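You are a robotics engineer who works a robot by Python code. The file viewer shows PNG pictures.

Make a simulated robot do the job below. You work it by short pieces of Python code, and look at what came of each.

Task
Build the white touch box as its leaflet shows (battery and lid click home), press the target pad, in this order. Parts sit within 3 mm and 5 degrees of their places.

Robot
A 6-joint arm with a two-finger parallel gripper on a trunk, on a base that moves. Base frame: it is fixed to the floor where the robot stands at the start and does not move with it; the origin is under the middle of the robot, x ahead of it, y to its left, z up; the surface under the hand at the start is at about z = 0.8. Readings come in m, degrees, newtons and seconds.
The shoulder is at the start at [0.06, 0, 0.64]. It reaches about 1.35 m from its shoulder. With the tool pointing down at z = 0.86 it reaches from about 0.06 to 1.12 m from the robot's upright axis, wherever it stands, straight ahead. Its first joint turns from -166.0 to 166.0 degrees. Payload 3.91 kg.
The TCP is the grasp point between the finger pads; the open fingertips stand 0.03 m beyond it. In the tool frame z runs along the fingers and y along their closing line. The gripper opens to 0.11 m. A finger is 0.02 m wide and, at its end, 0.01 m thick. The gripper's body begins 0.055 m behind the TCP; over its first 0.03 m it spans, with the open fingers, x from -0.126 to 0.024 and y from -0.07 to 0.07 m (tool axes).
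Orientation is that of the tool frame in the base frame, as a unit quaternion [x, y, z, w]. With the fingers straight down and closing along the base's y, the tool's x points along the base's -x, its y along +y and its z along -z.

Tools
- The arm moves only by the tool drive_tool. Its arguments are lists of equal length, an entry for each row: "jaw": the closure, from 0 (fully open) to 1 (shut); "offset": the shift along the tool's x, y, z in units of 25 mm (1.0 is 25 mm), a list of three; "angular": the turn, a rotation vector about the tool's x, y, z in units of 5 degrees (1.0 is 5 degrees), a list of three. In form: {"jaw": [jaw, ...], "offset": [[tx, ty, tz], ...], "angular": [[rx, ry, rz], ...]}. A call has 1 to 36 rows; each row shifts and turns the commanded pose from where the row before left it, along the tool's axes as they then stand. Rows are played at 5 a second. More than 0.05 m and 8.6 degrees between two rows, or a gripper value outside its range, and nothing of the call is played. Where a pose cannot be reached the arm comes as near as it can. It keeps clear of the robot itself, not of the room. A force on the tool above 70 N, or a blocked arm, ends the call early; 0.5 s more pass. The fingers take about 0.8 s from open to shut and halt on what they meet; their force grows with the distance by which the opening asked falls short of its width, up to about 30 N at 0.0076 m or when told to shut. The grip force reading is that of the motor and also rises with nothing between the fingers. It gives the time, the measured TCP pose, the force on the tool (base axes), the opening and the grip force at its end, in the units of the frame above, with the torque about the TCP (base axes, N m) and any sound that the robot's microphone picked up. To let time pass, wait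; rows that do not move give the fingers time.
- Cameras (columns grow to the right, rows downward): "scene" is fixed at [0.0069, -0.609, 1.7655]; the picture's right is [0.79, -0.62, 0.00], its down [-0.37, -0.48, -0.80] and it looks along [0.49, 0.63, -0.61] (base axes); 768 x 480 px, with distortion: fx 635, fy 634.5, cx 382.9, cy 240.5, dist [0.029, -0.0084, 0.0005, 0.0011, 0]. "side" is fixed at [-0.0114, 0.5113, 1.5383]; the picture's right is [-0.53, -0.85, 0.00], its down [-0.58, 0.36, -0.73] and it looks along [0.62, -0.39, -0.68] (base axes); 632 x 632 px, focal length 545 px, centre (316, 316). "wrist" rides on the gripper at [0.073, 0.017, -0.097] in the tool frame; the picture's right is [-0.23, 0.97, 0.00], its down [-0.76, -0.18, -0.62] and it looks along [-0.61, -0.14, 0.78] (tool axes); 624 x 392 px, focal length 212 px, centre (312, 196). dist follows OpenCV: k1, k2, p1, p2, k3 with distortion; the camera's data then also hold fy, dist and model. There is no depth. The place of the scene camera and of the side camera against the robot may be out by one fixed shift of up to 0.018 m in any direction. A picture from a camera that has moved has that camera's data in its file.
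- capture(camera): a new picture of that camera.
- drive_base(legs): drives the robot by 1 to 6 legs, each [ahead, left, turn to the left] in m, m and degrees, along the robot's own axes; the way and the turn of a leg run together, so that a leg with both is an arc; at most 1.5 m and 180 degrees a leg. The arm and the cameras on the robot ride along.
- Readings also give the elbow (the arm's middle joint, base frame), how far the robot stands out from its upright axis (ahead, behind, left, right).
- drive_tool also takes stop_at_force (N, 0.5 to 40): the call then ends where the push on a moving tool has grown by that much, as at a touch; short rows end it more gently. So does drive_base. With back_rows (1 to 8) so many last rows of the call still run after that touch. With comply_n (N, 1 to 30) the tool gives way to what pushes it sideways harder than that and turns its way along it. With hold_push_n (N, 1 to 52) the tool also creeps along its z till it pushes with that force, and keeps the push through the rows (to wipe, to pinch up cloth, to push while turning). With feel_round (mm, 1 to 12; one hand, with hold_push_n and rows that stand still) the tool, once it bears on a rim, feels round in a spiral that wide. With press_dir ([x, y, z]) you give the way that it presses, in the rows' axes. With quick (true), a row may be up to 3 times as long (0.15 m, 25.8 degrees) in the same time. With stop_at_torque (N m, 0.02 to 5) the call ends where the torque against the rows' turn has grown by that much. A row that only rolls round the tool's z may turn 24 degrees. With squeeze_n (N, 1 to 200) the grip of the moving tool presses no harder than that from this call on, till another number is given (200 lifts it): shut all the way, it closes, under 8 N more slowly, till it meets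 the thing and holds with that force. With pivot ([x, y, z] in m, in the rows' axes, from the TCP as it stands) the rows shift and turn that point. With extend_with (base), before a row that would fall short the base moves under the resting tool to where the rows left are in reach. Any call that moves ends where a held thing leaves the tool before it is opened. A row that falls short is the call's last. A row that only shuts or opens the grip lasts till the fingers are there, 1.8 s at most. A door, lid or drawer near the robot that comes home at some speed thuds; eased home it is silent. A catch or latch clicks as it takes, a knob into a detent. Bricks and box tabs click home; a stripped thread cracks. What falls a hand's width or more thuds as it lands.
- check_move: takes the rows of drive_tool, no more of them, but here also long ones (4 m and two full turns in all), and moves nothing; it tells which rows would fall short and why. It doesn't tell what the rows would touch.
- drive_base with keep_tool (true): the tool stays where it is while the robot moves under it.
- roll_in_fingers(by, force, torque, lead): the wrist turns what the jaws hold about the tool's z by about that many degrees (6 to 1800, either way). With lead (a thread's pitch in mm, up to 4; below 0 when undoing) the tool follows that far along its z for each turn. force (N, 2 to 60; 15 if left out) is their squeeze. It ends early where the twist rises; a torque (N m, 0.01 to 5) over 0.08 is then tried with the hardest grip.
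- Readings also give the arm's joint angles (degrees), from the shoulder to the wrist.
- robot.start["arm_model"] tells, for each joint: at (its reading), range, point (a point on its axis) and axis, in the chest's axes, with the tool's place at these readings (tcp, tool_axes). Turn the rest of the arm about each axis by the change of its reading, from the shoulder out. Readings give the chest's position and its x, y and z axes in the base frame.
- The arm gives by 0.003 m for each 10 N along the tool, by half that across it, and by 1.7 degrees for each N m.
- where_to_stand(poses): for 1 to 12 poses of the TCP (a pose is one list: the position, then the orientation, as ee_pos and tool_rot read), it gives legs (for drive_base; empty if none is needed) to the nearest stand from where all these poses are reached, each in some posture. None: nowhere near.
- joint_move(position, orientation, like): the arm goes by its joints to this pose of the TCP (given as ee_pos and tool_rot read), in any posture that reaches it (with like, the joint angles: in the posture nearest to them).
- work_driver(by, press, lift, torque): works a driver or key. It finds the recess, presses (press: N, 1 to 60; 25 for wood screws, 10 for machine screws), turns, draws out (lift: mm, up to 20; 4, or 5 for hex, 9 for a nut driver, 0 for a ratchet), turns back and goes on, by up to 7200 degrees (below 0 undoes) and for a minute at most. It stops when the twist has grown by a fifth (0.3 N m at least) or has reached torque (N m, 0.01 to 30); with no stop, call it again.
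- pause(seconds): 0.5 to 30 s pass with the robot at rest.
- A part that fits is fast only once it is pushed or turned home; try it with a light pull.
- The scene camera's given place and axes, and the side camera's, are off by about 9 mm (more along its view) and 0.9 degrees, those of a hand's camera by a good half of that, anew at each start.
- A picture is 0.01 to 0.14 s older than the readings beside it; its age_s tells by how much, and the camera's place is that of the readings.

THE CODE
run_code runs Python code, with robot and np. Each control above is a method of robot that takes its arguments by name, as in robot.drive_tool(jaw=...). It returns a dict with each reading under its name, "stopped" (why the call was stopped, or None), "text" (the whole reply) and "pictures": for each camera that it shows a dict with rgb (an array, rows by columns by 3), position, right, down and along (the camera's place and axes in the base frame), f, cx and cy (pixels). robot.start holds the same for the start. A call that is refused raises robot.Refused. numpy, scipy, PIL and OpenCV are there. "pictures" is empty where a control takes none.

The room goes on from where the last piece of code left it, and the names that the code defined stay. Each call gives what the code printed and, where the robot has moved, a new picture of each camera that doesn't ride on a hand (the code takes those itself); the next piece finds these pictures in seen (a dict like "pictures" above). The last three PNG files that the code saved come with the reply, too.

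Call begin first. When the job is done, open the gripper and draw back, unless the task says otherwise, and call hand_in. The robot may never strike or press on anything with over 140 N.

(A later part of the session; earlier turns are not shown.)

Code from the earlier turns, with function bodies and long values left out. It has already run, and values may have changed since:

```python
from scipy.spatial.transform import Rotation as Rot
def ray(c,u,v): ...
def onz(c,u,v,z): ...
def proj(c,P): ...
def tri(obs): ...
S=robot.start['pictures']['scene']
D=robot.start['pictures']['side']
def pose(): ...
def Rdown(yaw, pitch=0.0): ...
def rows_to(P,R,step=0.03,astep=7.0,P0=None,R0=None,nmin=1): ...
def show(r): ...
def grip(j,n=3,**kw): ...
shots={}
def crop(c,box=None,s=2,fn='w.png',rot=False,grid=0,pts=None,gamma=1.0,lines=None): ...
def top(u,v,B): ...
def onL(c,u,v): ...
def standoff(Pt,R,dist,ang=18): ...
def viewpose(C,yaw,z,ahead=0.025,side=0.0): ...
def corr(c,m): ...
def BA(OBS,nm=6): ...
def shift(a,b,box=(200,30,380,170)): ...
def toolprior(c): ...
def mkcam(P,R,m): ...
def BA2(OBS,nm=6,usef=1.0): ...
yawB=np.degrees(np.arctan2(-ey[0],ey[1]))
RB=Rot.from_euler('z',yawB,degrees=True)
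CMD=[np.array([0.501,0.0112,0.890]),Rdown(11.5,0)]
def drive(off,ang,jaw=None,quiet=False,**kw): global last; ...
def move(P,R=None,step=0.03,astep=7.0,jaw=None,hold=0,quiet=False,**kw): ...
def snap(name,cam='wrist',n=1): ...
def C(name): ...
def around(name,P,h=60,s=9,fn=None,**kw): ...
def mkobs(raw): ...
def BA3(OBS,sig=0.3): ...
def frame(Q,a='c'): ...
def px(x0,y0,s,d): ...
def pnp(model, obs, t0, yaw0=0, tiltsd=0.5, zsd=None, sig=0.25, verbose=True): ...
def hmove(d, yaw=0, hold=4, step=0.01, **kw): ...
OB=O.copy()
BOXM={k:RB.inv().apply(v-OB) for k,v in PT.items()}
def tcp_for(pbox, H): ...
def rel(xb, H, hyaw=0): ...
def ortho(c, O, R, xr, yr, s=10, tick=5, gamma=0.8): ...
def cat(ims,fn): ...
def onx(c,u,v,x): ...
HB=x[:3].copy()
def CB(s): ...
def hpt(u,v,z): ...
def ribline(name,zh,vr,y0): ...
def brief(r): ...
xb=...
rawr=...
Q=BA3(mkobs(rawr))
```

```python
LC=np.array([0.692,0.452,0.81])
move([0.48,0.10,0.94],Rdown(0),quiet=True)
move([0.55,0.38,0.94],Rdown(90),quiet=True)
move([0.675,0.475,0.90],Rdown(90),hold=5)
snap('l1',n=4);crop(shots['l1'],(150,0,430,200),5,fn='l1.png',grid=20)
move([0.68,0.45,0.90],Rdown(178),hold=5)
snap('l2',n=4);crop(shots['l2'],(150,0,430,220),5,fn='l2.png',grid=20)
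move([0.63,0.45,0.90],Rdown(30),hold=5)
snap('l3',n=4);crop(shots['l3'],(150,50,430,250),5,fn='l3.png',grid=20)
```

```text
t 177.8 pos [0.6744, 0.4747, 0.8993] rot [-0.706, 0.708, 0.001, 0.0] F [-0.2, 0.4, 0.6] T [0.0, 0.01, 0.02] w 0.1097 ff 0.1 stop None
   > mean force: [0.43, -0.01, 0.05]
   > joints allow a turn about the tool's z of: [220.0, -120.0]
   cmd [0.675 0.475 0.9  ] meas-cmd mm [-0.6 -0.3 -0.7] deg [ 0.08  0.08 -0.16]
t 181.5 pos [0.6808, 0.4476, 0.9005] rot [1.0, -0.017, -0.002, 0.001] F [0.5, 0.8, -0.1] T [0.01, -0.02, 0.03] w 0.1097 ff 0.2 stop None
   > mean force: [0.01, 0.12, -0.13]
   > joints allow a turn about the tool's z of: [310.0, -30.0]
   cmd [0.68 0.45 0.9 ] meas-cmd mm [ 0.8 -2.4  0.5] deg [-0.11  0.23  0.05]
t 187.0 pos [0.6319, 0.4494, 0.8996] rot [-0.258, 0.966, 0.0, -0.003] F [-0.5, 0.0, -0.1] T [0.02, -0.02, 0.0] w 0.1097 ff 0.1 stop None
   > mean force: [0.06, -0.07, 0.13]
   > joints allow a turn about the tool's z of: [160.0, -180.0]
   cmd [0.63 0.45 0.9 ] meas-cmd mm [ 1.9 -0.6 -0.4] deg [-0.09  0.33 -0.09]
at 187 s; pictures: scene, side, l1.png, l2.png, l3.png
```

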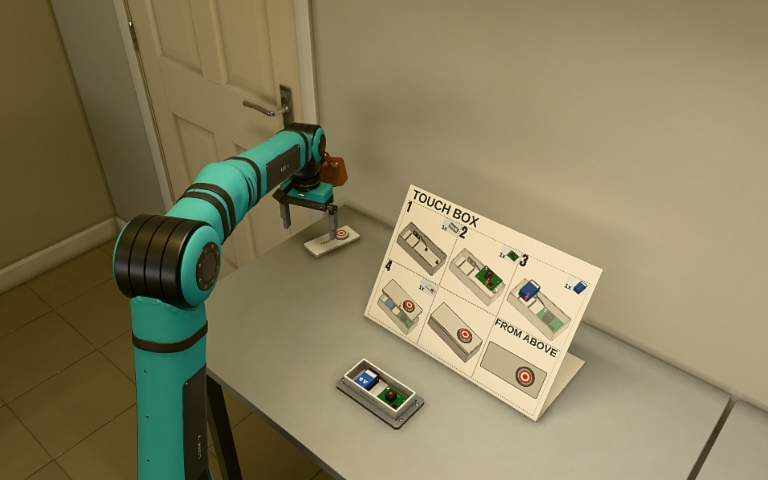

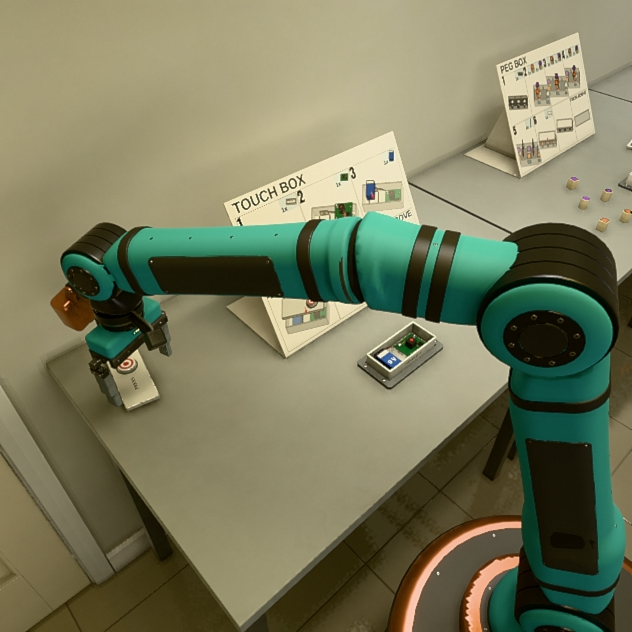

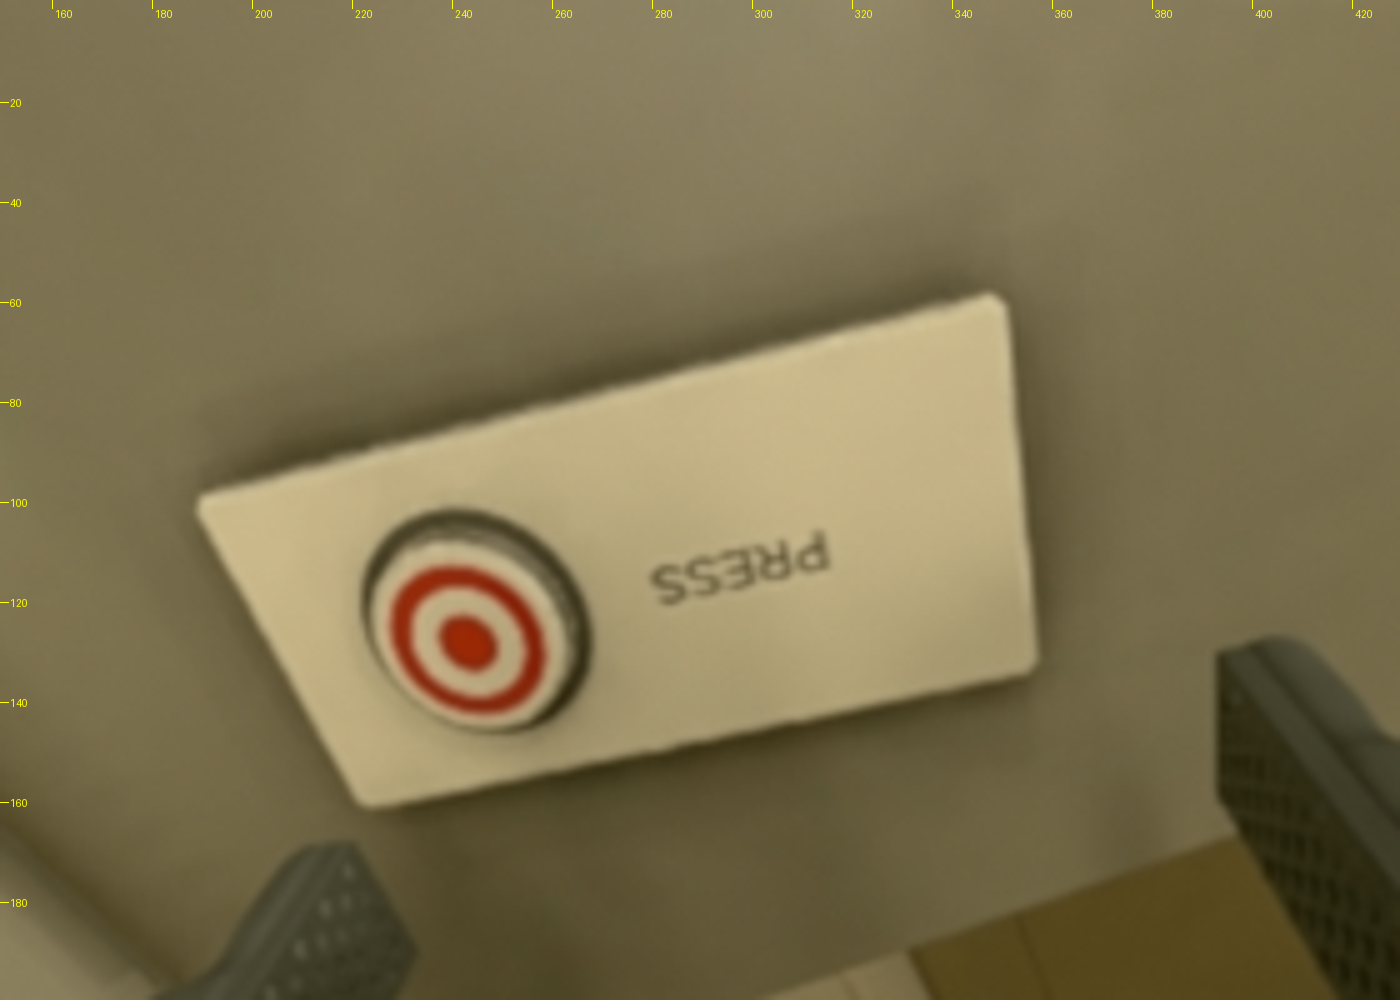

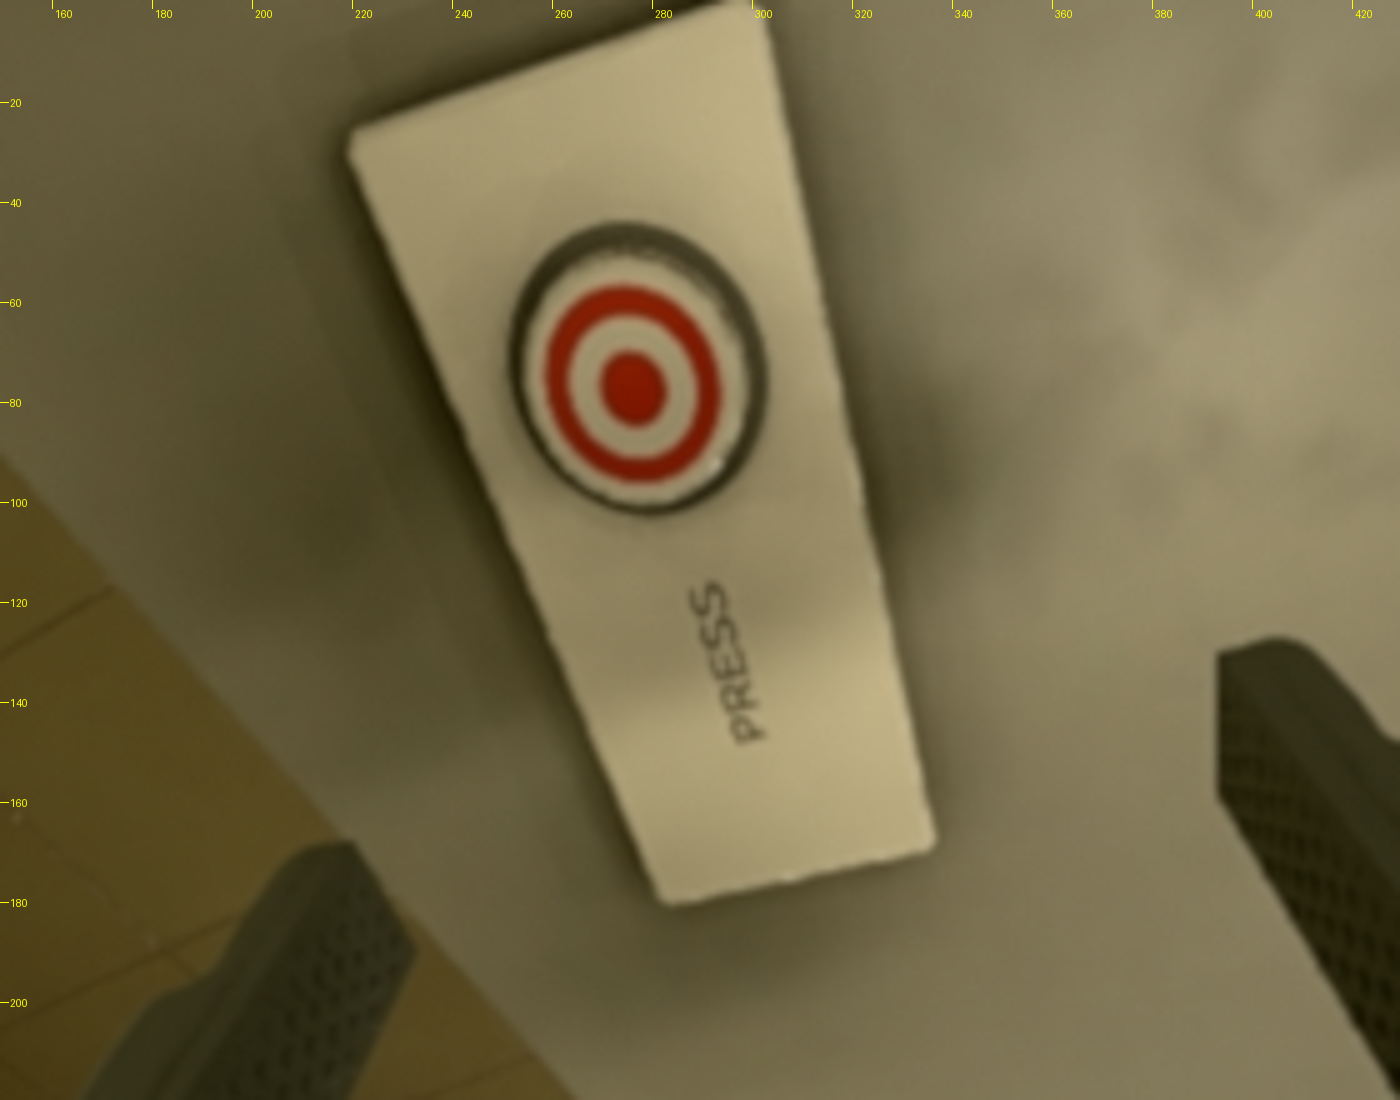

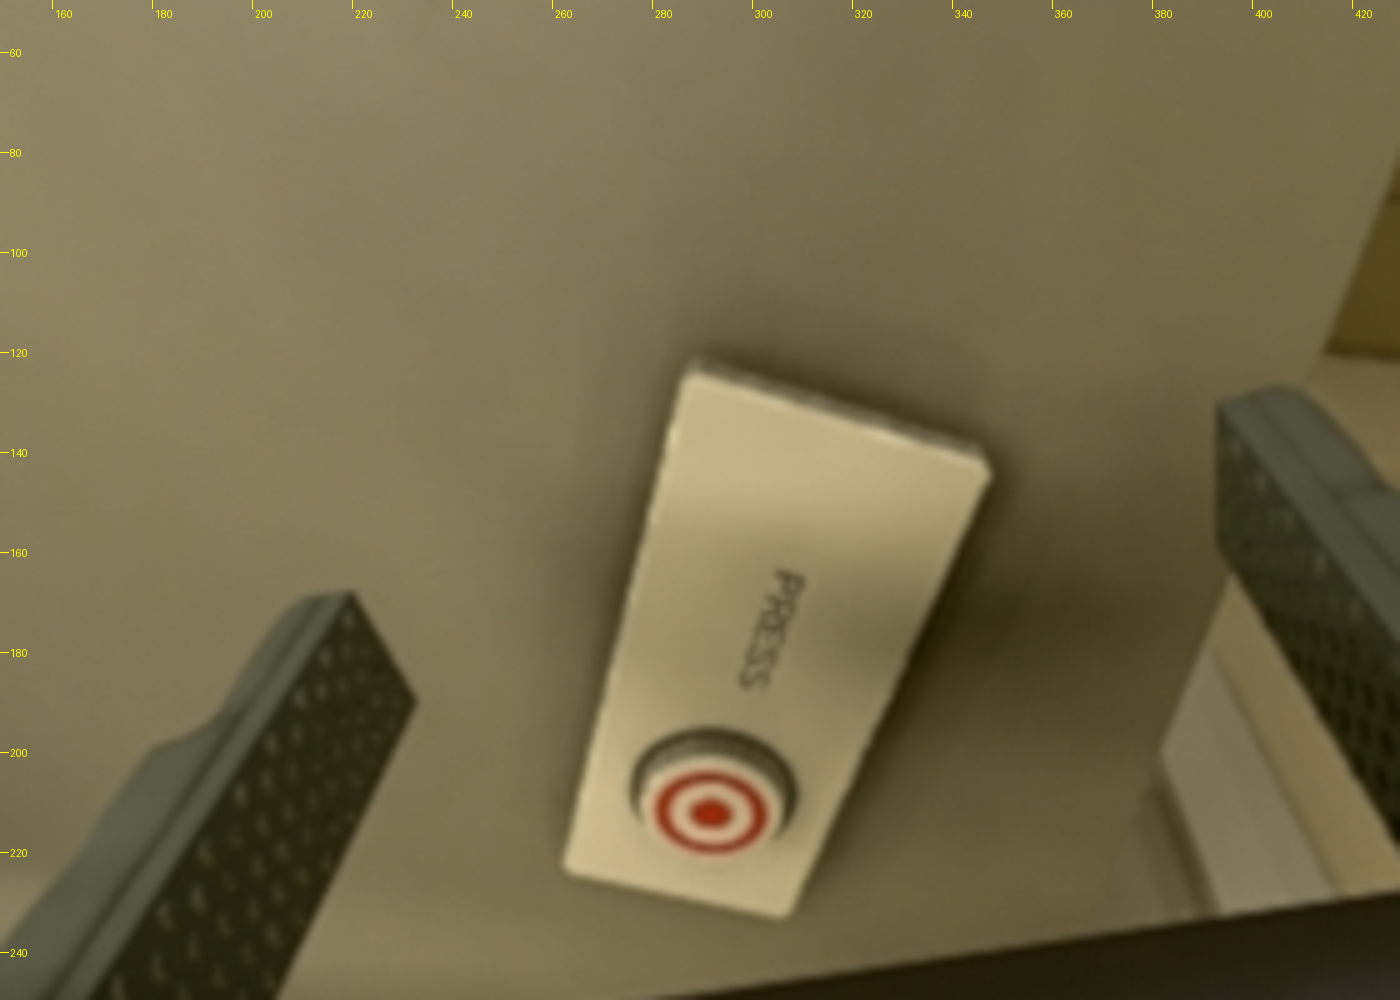

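```python
rawl={'l1':((150,0,5),dict(cNL=(1000,299),cFL=(1035,667),cFR=(363,806),cNR=(198,502),pad=(468,643),Pf=(823,533),Pt=(829,567))),
'l2':((150,0,5),dict(cFR=(351,141),cFL=(665,902),cNL=(934,845),pad=(633,388),Pf=(764,738),Pt=(738,742))),
'l3':((150,50,5),dict(cNL=(690,375),cFL=(987,467),cFR=(785,916),cNR=(566,868),pad=(711,813),Pf=(776,571),Pt=(802,578)))}
PL=BA3(mkobs(rawl));OL,yawL=frame(PL,'c')
move([0.58,0.43,0.90],Rdown(10,20),quiet=True)
move([0.575,0.435,0.85],Rdown(10,42),hold=5,stop_at_force=5)
snap('l4',n=4);around('l4',OL,70,9,gamma=0.8)
```

```text
rms 0.4250948374247369 [[ 0.4226 -0.0988 -0.2323]
 [-0.2082  0.0826  0.0472]
 [-0.1835  0.016   0.1814]]
[0.6965 0.4593 0.8107] 88.76785199917617 88.82505522988218
Pf [0.6642 0.4575 0.8124] [-2.52 32.28  1.68]
Pt [0.6645 0.4628 0.812 ] [ 2.77 32.1   1.35]
cFL [0.6334 0.4886 0.8106] [27.9  63.72 -0.1 ]
cFR [0.7608 0.4858 0.8111] [ 27.87 -63.66   0.4 ]
cNL [0.6324 0.4328 0.8105] [-27.9   63.57  -0.22]
cNR [0.7595 0.4301 0.8106] [-27.87 -63.62  -0.07]
pad [0.7246 0.4589 0.8183] [  0.22 -28.06   7.61]
t 191.8 pos [0.5768, 0.4327, 0.8516] rot [-0.079, 0.931, 0.03, 0.354] F [-0.3, -0.2, -0.4] T [-0.02, 0.03, 0.03] w 0.1097 ff 0.0 stop None
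   > mean force: [-0.08, -0.03, -0.16]
   > joints allow a turn about the tool's z of: [100.0, -240.0]
   cmd [0.575 0.435 0.85 ] meas-cmd mm [ 1.8 -2.3  1.6] deg [-0.07  0.36 -0.3 ]
l4 x0,y0,s 255 103 9
at 192 s; pictures: scene, side, l4.png
```

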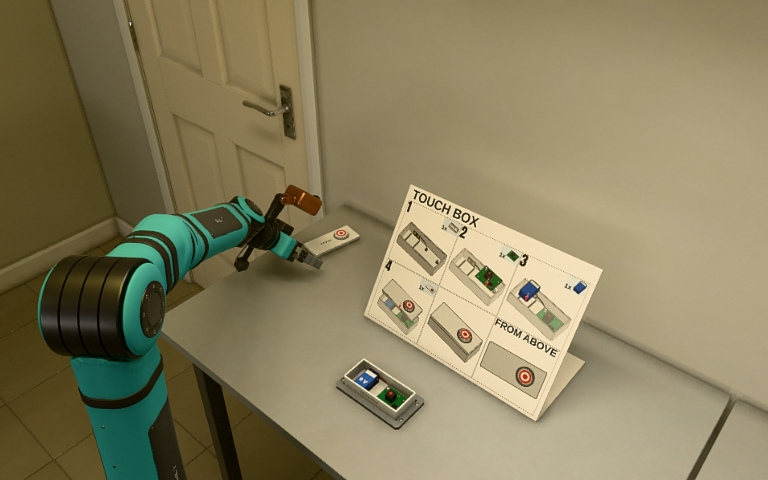

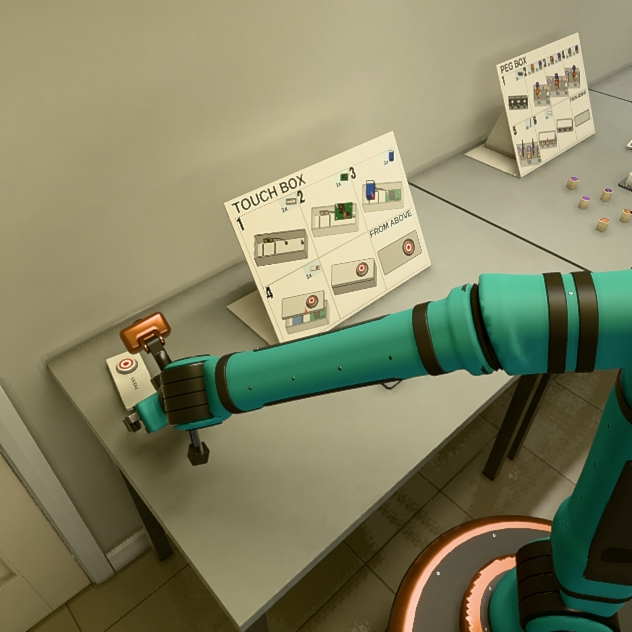

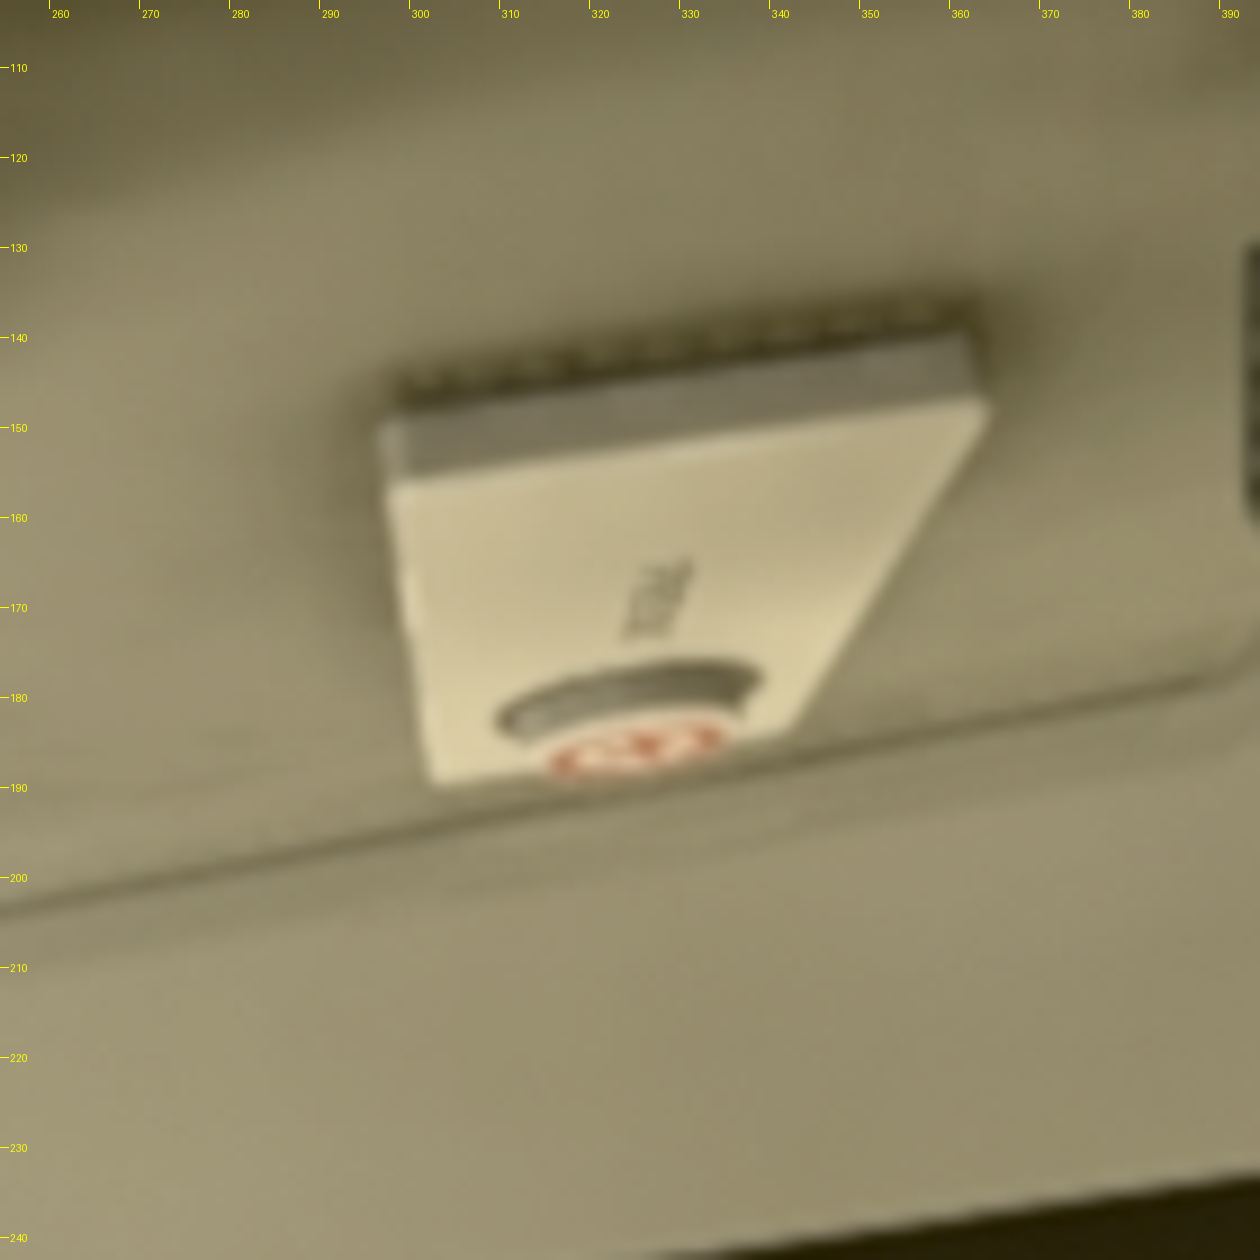

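```python
c=C('l4');print('wall',onz(c,255+600/9,103+800/9,0.8))
def ony(c,u,v,Pp,n):
    d=ray(c,u,v);o=c['position'];return o+d*((Pp-o)@n)/(d@n)
RL=Rot.from_euler('z',yawL,degrees=True)
for X,Y in [(680,447),(680,374)]: print(ony(c,255+X/9-.5,103+Y/9-.5,OL+RL.apply([0,0.0643,0]),RL.apply([0,1,0])))
move([0.58,0.43,0.91],Rdown(10,10),quiet=True)
move([0.65,0.46,0.91],Rdown(95,0),quiet=True)
G=OL+RL.apply([0,-0.003,0])
move([G[0],G[1],0.89],Rdown(yawL+90),jaw=0.3,quiet=True)
move([G[0],G[1],0.853],step=0.01,hold=5,stop_at_force=4)
snap('l5',n=4);crop(shots['l5'],(170,10,430,240),5,fn='l5.png',grid=20,gamma=.8)
```

```text
wall [0.8645 0.4626 0.8   ]
[0.6322 0.459  0.8111]
[0.6322 0.4602 0.804 ]
t 202.5 pos [0.6994, 0.4568, 0.8534] rot [1.0, -0.011, 0.001, 0.0] F [0.8, 0.3, -0.3] T [0.04, -0.01, 0.03] w 0.0766 ff 0.0 stop None
   > mean force: [-0.09, 0.13, 0.02]
   > joints allow a turn about the tool's z of: [310.0, -30.0]
   cmd [0.6995 0.4592 0.853 ] meas-cmd mm [-0.1 -2.4  0.4] deg [-0.   -0.11 -0.03]
at 203 s; pictures: scene, side, l5.png
```

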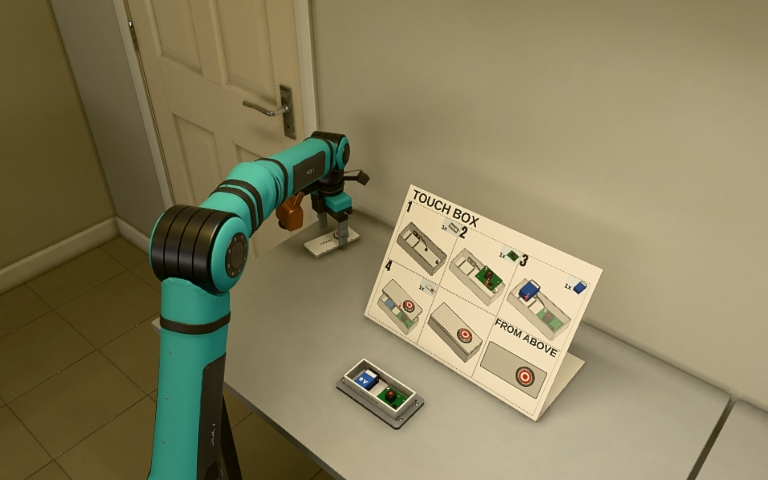

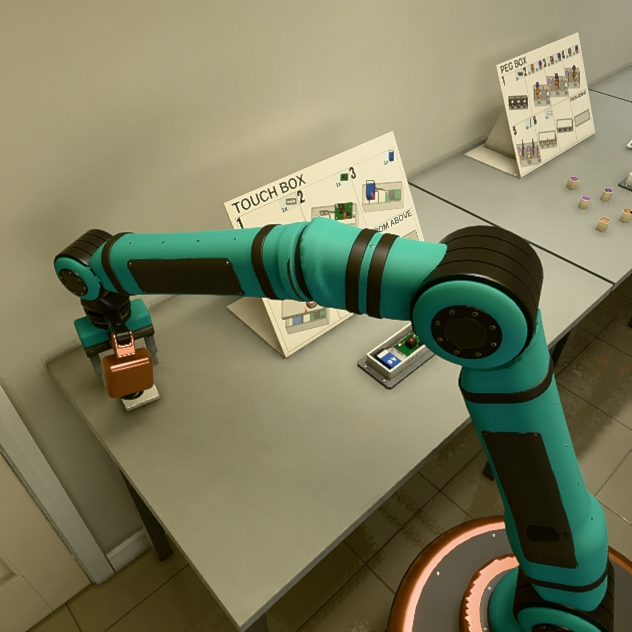

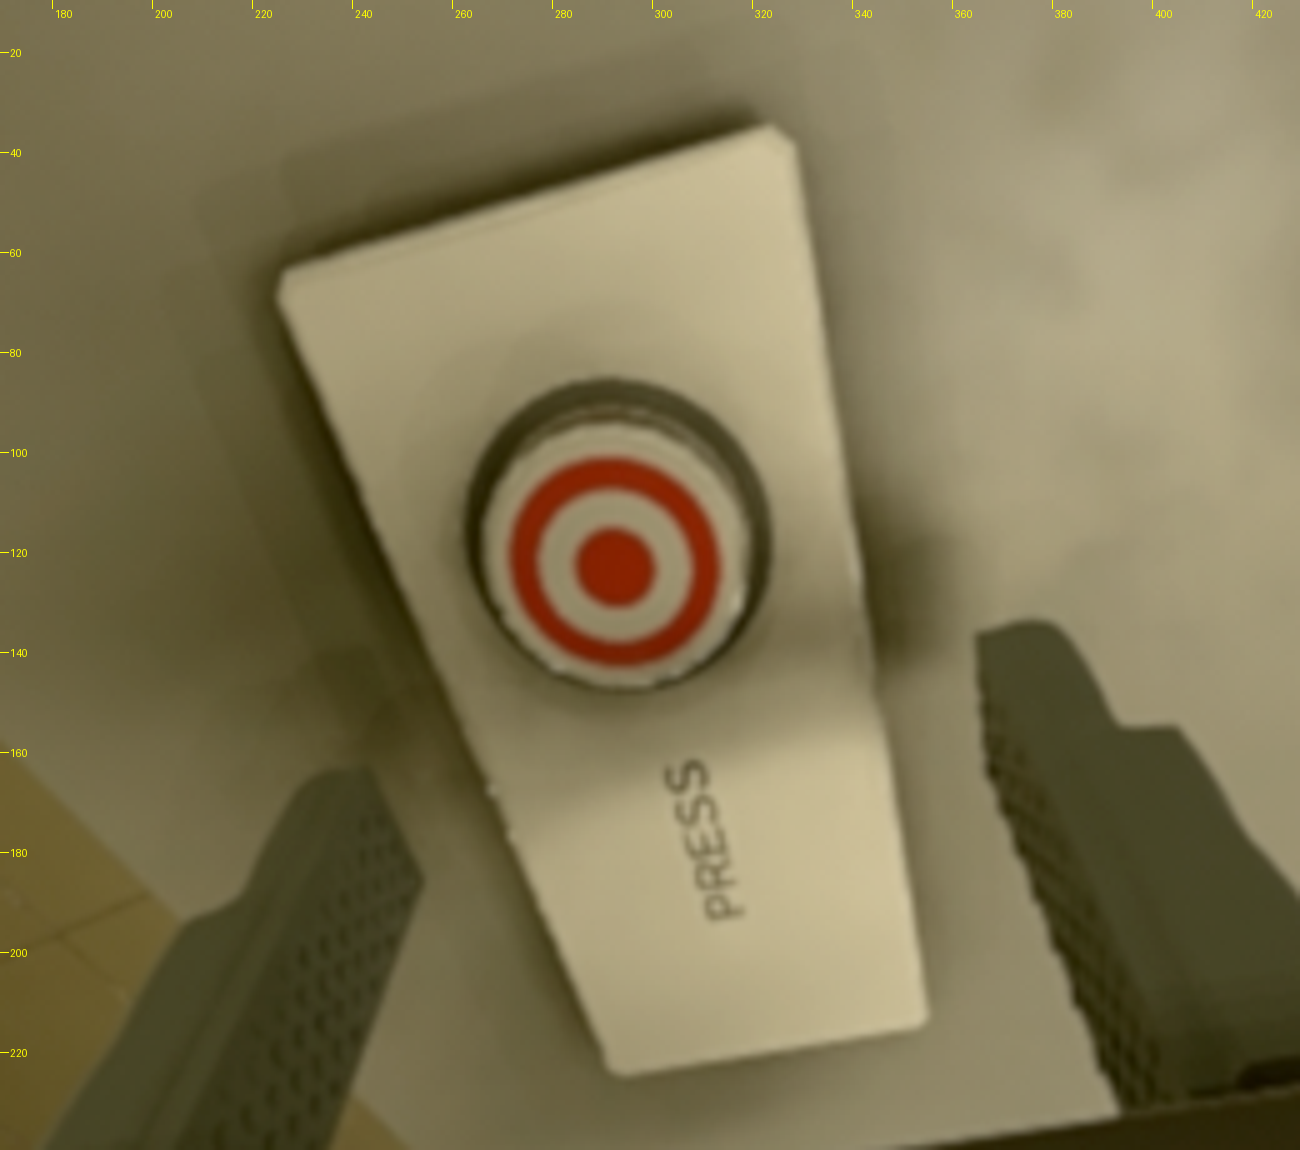

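```python
LIDM={k:np.array(v)/1000 for k,v in dict(cFL=(27.9,63.65,0),cFR=(27.9,-63.65,0),cNL=(-27.9,63.65,0),cNR=(-27.9,-63.65,0),pad=(0,-28,7.3),Pf=(-2.5,32.3,0.5),Pt=(2.8,32.1,0.5)).items()}
x=pnp(LIDM,px(170,10,5,dict(cFR=(281,281),cNR=(784,134),cFL=(616,1073),cNL=(926,1020),pad=(615,567),Pf=(742,914),Pt=(710,919))),[3,0,-42],yaw0=-90,tiltsd=0.3)
hmove([x[0]-3,x[1]-0.3,-1],x[5]+90,hold=2,quiet=True)
hmove([0,0,x[2]+1+24.0],step=0.004,stop_at_force=3)
snap('l6',n=4);crop(shots['l6'],(170,10,430,250),5,fn='l6.png',grid=20,gamma=.8)
```

```text
pose mm/deg [  2.74  -0.87 -43.1    0.07  -0.06 -89.96] sd [0.07 0.07 0.19 0.24 0.16 0.07] rms px 0.27
t 205.2 pos [0.7004, 0.4571, 0.8345] rot [1.0, -0.011, 0.001, 0.0] F [0.4, 0.4, 0.2] T [0.01, 0.01, -0.03] w 0.0766 ff 0.1 stop None
   > mean force: [-0.18, -0.15, 0.06]
   > joints allow a turn about the tool's z of: [310.0, -30.0]
   cmd [0.6998 0.4604 0.8339] meas-cmd mm [ 0.6 -3.3  0.6] deg [-0.   -0.11 -0.07]
at 205 s; pictures: scene, side, l6.png
```

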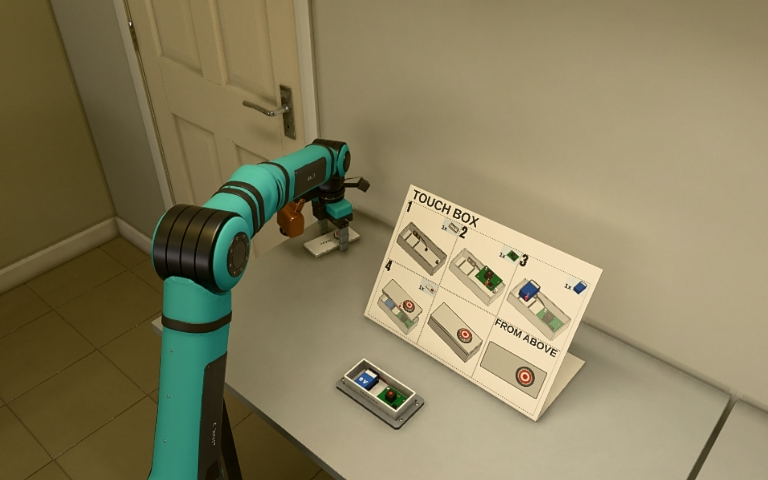

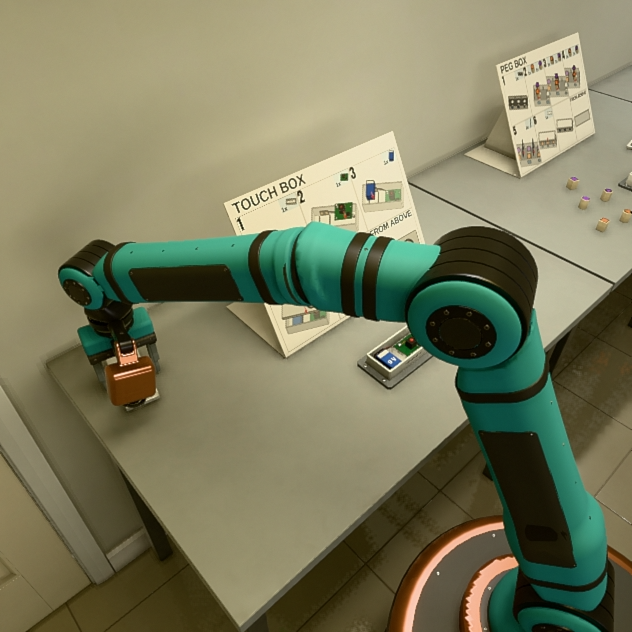

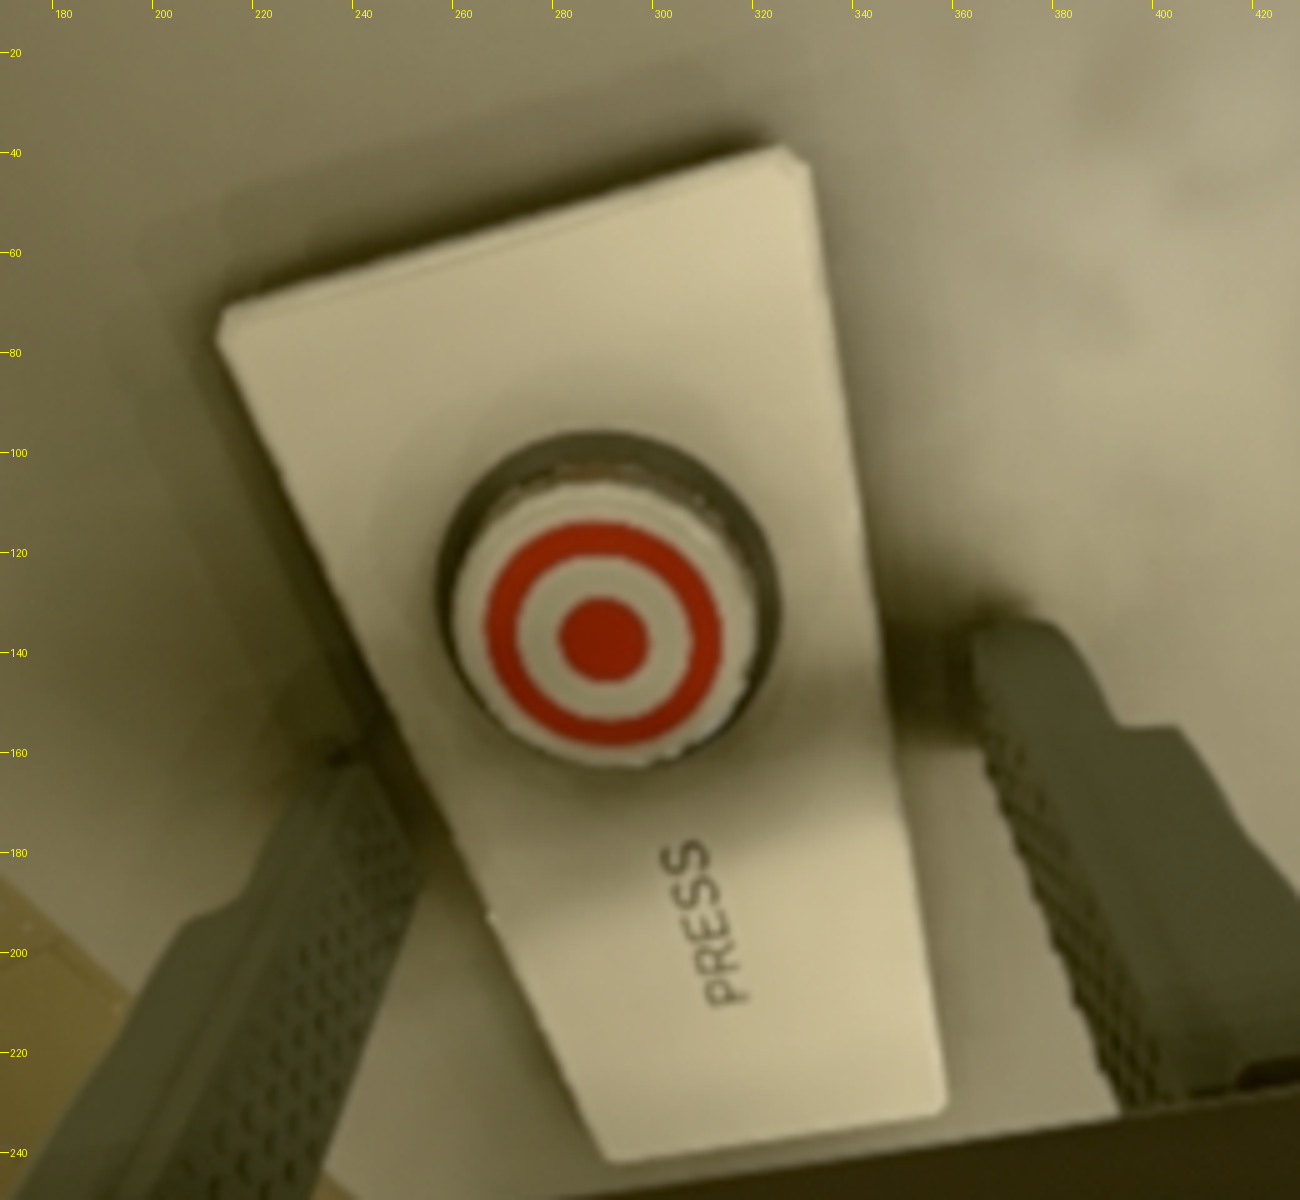

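```python
x=pnp(LIDM,px(170,10,5,dict(cFR=(221,324),cNR=(796,156),cFL=(611,1161),cNL=(944,1109),pad=(603,639),Pf=(747,999),Pt=(710,1004))),[3,0,-24],yaw0=-90,tiltsd=0.3)
if abs(x[1]-0.3)>0.6 or abs(x[2]+24)>0.6: hmove([0,x[1]-0.3,x[2]+24],hold=3)
grip(1.0,6,squeeze_n=28)
snap('l7',n=2);crop(shots['l7'],(170,10,430,250),4,fn='l7.png',gamma=.8)
hmove([0,0,30],step=0.005,hold=4)
snap('l8',n=4);crop(shots['l8'],(170,10,430,250),5,fn='l8.png',gamma=.8)
```

```text
pose mm/deg [  3.62  -0.94 -24.04   0.16  -0.24 -89.87] sd [0.07 0.06 0.15 0.22 0.13 0.06] rms px 0.16
t 206.1 pos [0.7013, 0.4601, 0.8344] rot [1.0, -0.011, 0.001, 0.0] F [0.4, 0.5, -0.5] T [-0.01, -0.02, 0.0] w 0.0766 ff 0.1 stop None
   > mean force: [0.01, 0.03, 0.24]
   > joints allow a turn about the tool's z of: [310.0, -30.0]
   cmd [0.6998 0.4617 0.8339] meas-cmd mm [ 1.5 -1.6  0.5] deg [-0.   -0.11 -0.07]
t 207.7 pos [0.7018, 0.4602, 0.8341] rot [1.0, -0.011, 0.001, 0.001] F [0.1, -0.6, 1.7] T [0.04, -0.03, 0.0] w 0.0567 ff 29.8 stop None
   > mean force: [-0.01, -0.23, 0.52]
   > joints allow a turn about the tool's z of: [310.0, -30.0]
   cmd [0.6998 0.4617 0.8339] meas-cmd mm [ 2.  -1.5  0.2] deg [-0.12 -0.11 -0.07]
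t 210.0 pos [0.7008, 0.4593, 0.8634] rot [1.0, -0.012, -0.001, 0.001] F [-0.6, -0.9, -0.7] T [0.01, -0.03, 0.0] w 0.0567 ff 29.3 stop None
   > mean force: [0.01, -0.04, -0.44]
   > joints allow a turn about the tool's z of: [310.0, -30.0]
   cmd [0.6998 0.4617 0.8639] meas-cmd mm [ 1.  -2.4 -0.5] deg [-0.11  0.12 -0.18]
at 210 s; pictures: scene, side, l7.png, l8.png
```

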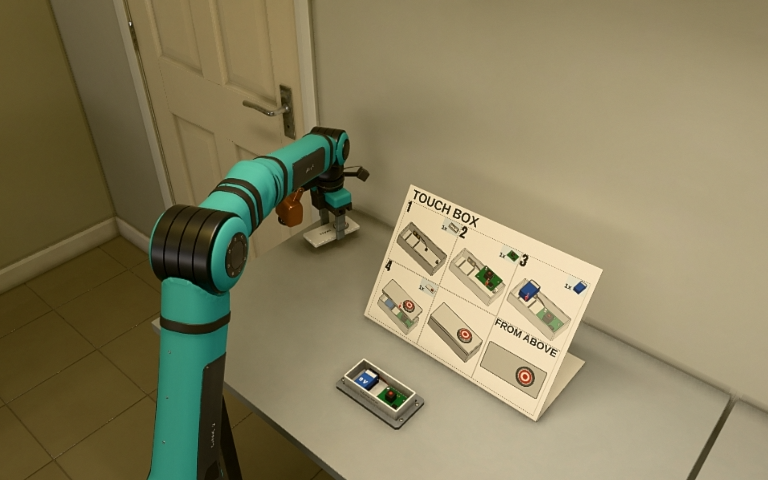

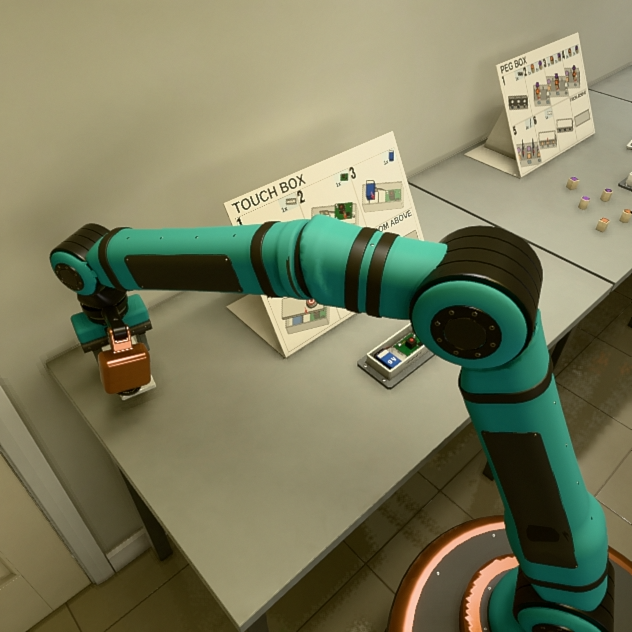

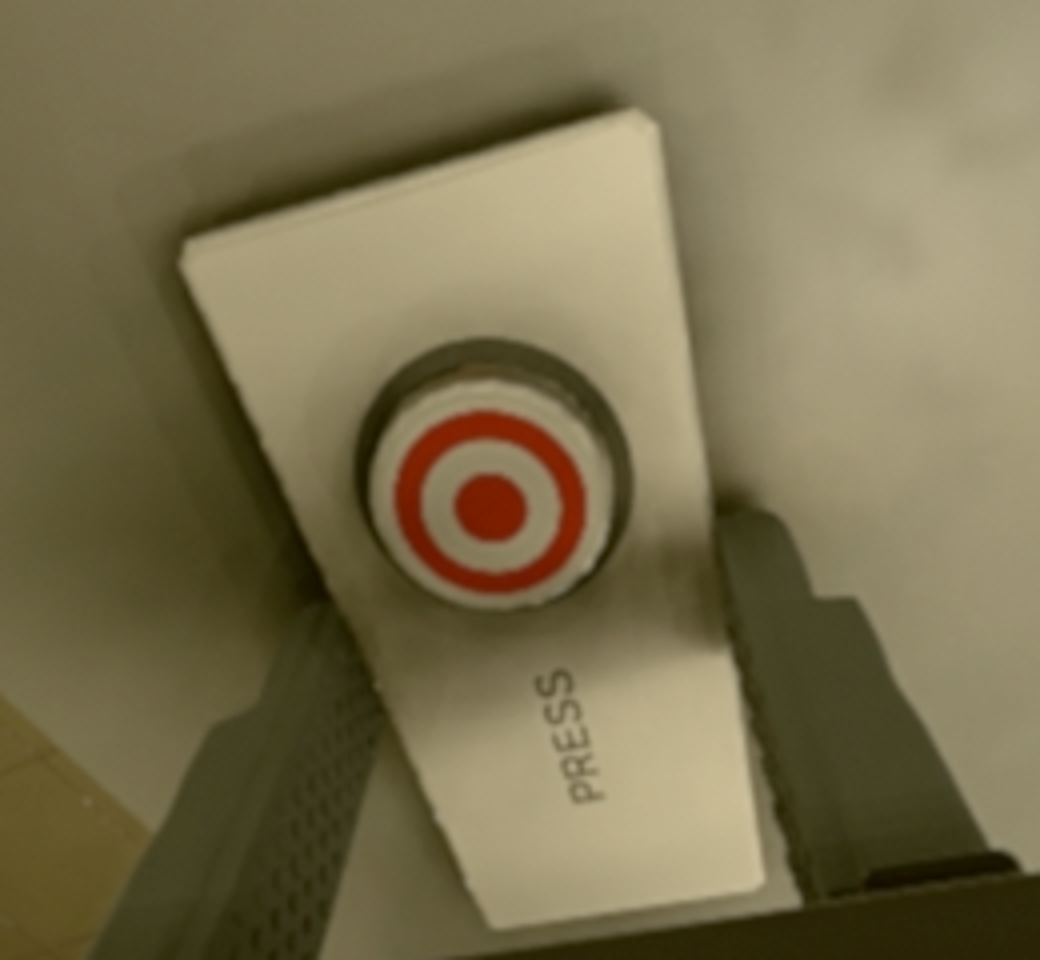

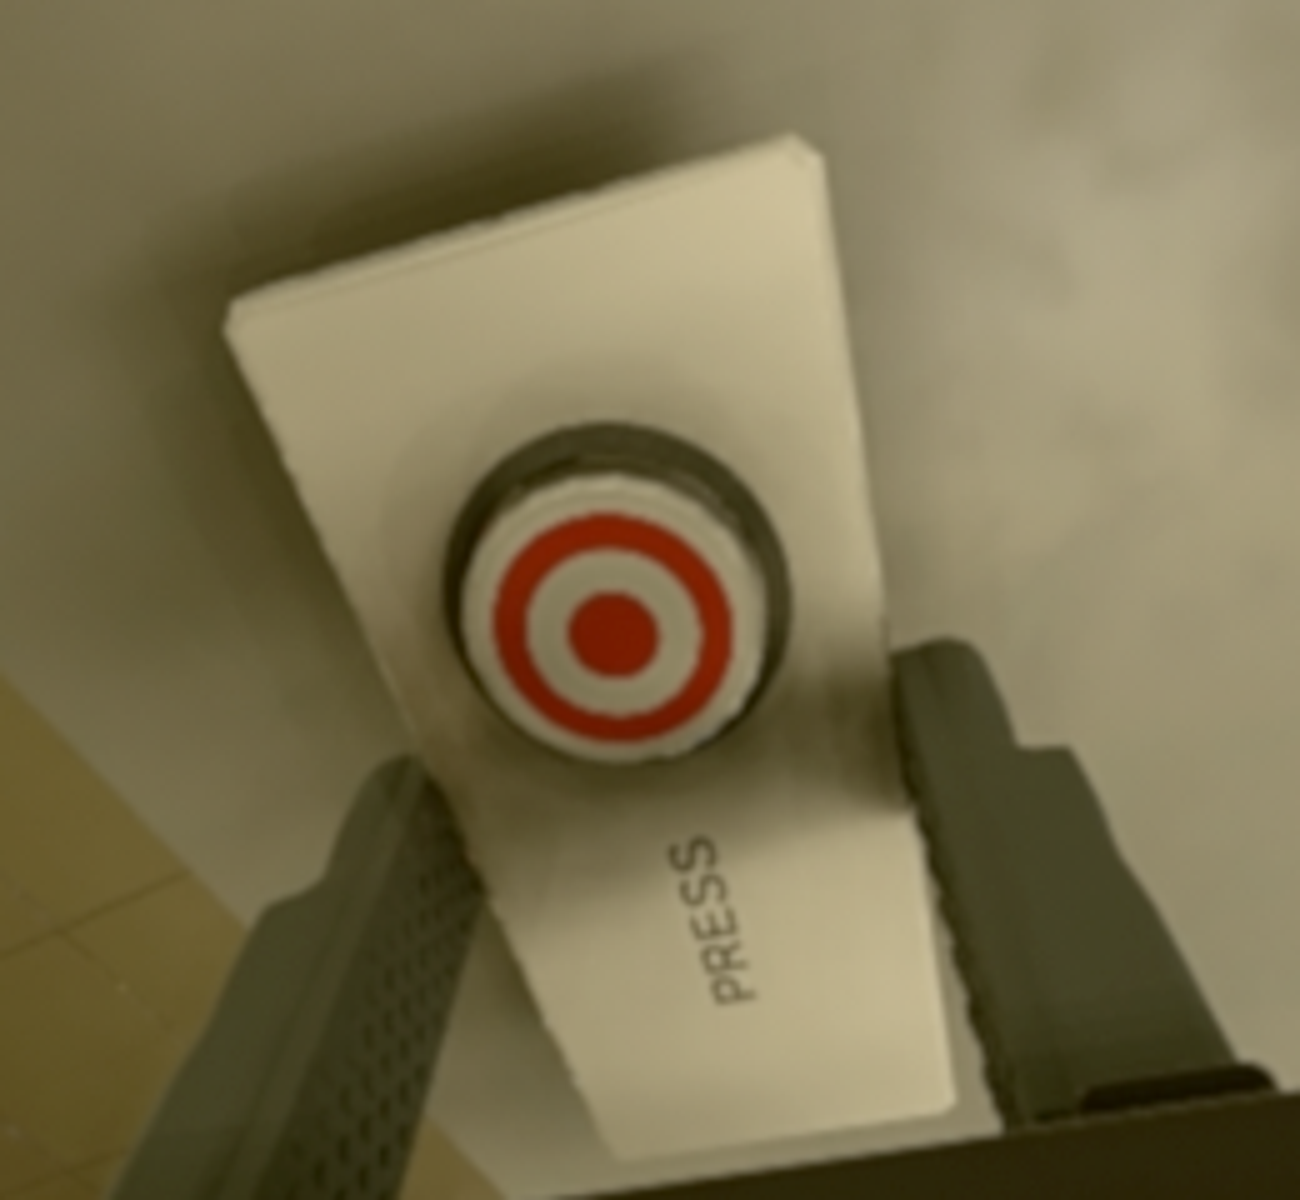

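```python
xl=pnp(LIDM,px(170,10,5,dict(cFR=(229,313),cNR=(809,144),cFL=(619,1159),cNL=(951,1106),pad=(613,635),Pf=(754,996),Pt=(717,1001))),[3,0,-24],yaw0=-90,tiltsd=0.4)
HL=xl[:3].copy()
move([0.66,0.44,0.92],Rdown(170),quiet=True,step=0.02)
move([0.50,0.34,0.93],Rdown(120),quiet=True,step=0.025,astep=5)
RH=Rot.from_euler('z',yawB+90,degrees=True)
def tcp_lid(pbox): return OB+RB.apply(np.array(pbox,float)/1000)-RH.apply(HL/1000)
T=tcp_lid([0.7,0,25])
move(T+RB.apply([0,0.0,0.03])+RB.apply([-0.05,0,0]),Rdown(yawB+90),quiet=True,step=0.025)
move(T+RB.apply([-0.05,-0.004,0]),step=0.01,hold=5,stop_at_force=4)
snap('m1',n=4);crop(shots['m1'],(90,0,370,240),5,fn='m1.png',gamma=.8,grid=20)
```

```text
pose mm/deg [  3.05   0.32 -23.71   0.23  -0.13 -89.88] sd [0.06 0.06 0.15 0.25 0.14 0.06] rms px 0.31
t 220.4 pos [0.4489, -0.0051, 0.878] rot [0.769, -0.639, -0.001, 0.0] F [-0.9, -0.5, -1.2] T [-0.03, -0.02, -0.01] w 0.0567 ff 29.9 stop None
   > mean force: [0.09, 0.09, -0.57]
   > joints allow a turn about the tool's z of: [270.0, -70.0]
   cmd [ 0.4477 -0.0029  0.8778] meas-cmd mm [ 1.2 -2.2  0.2] deg [ 0.07  0.09 -0.28]
at 220 s; pictures: scene, side, m1.png
```

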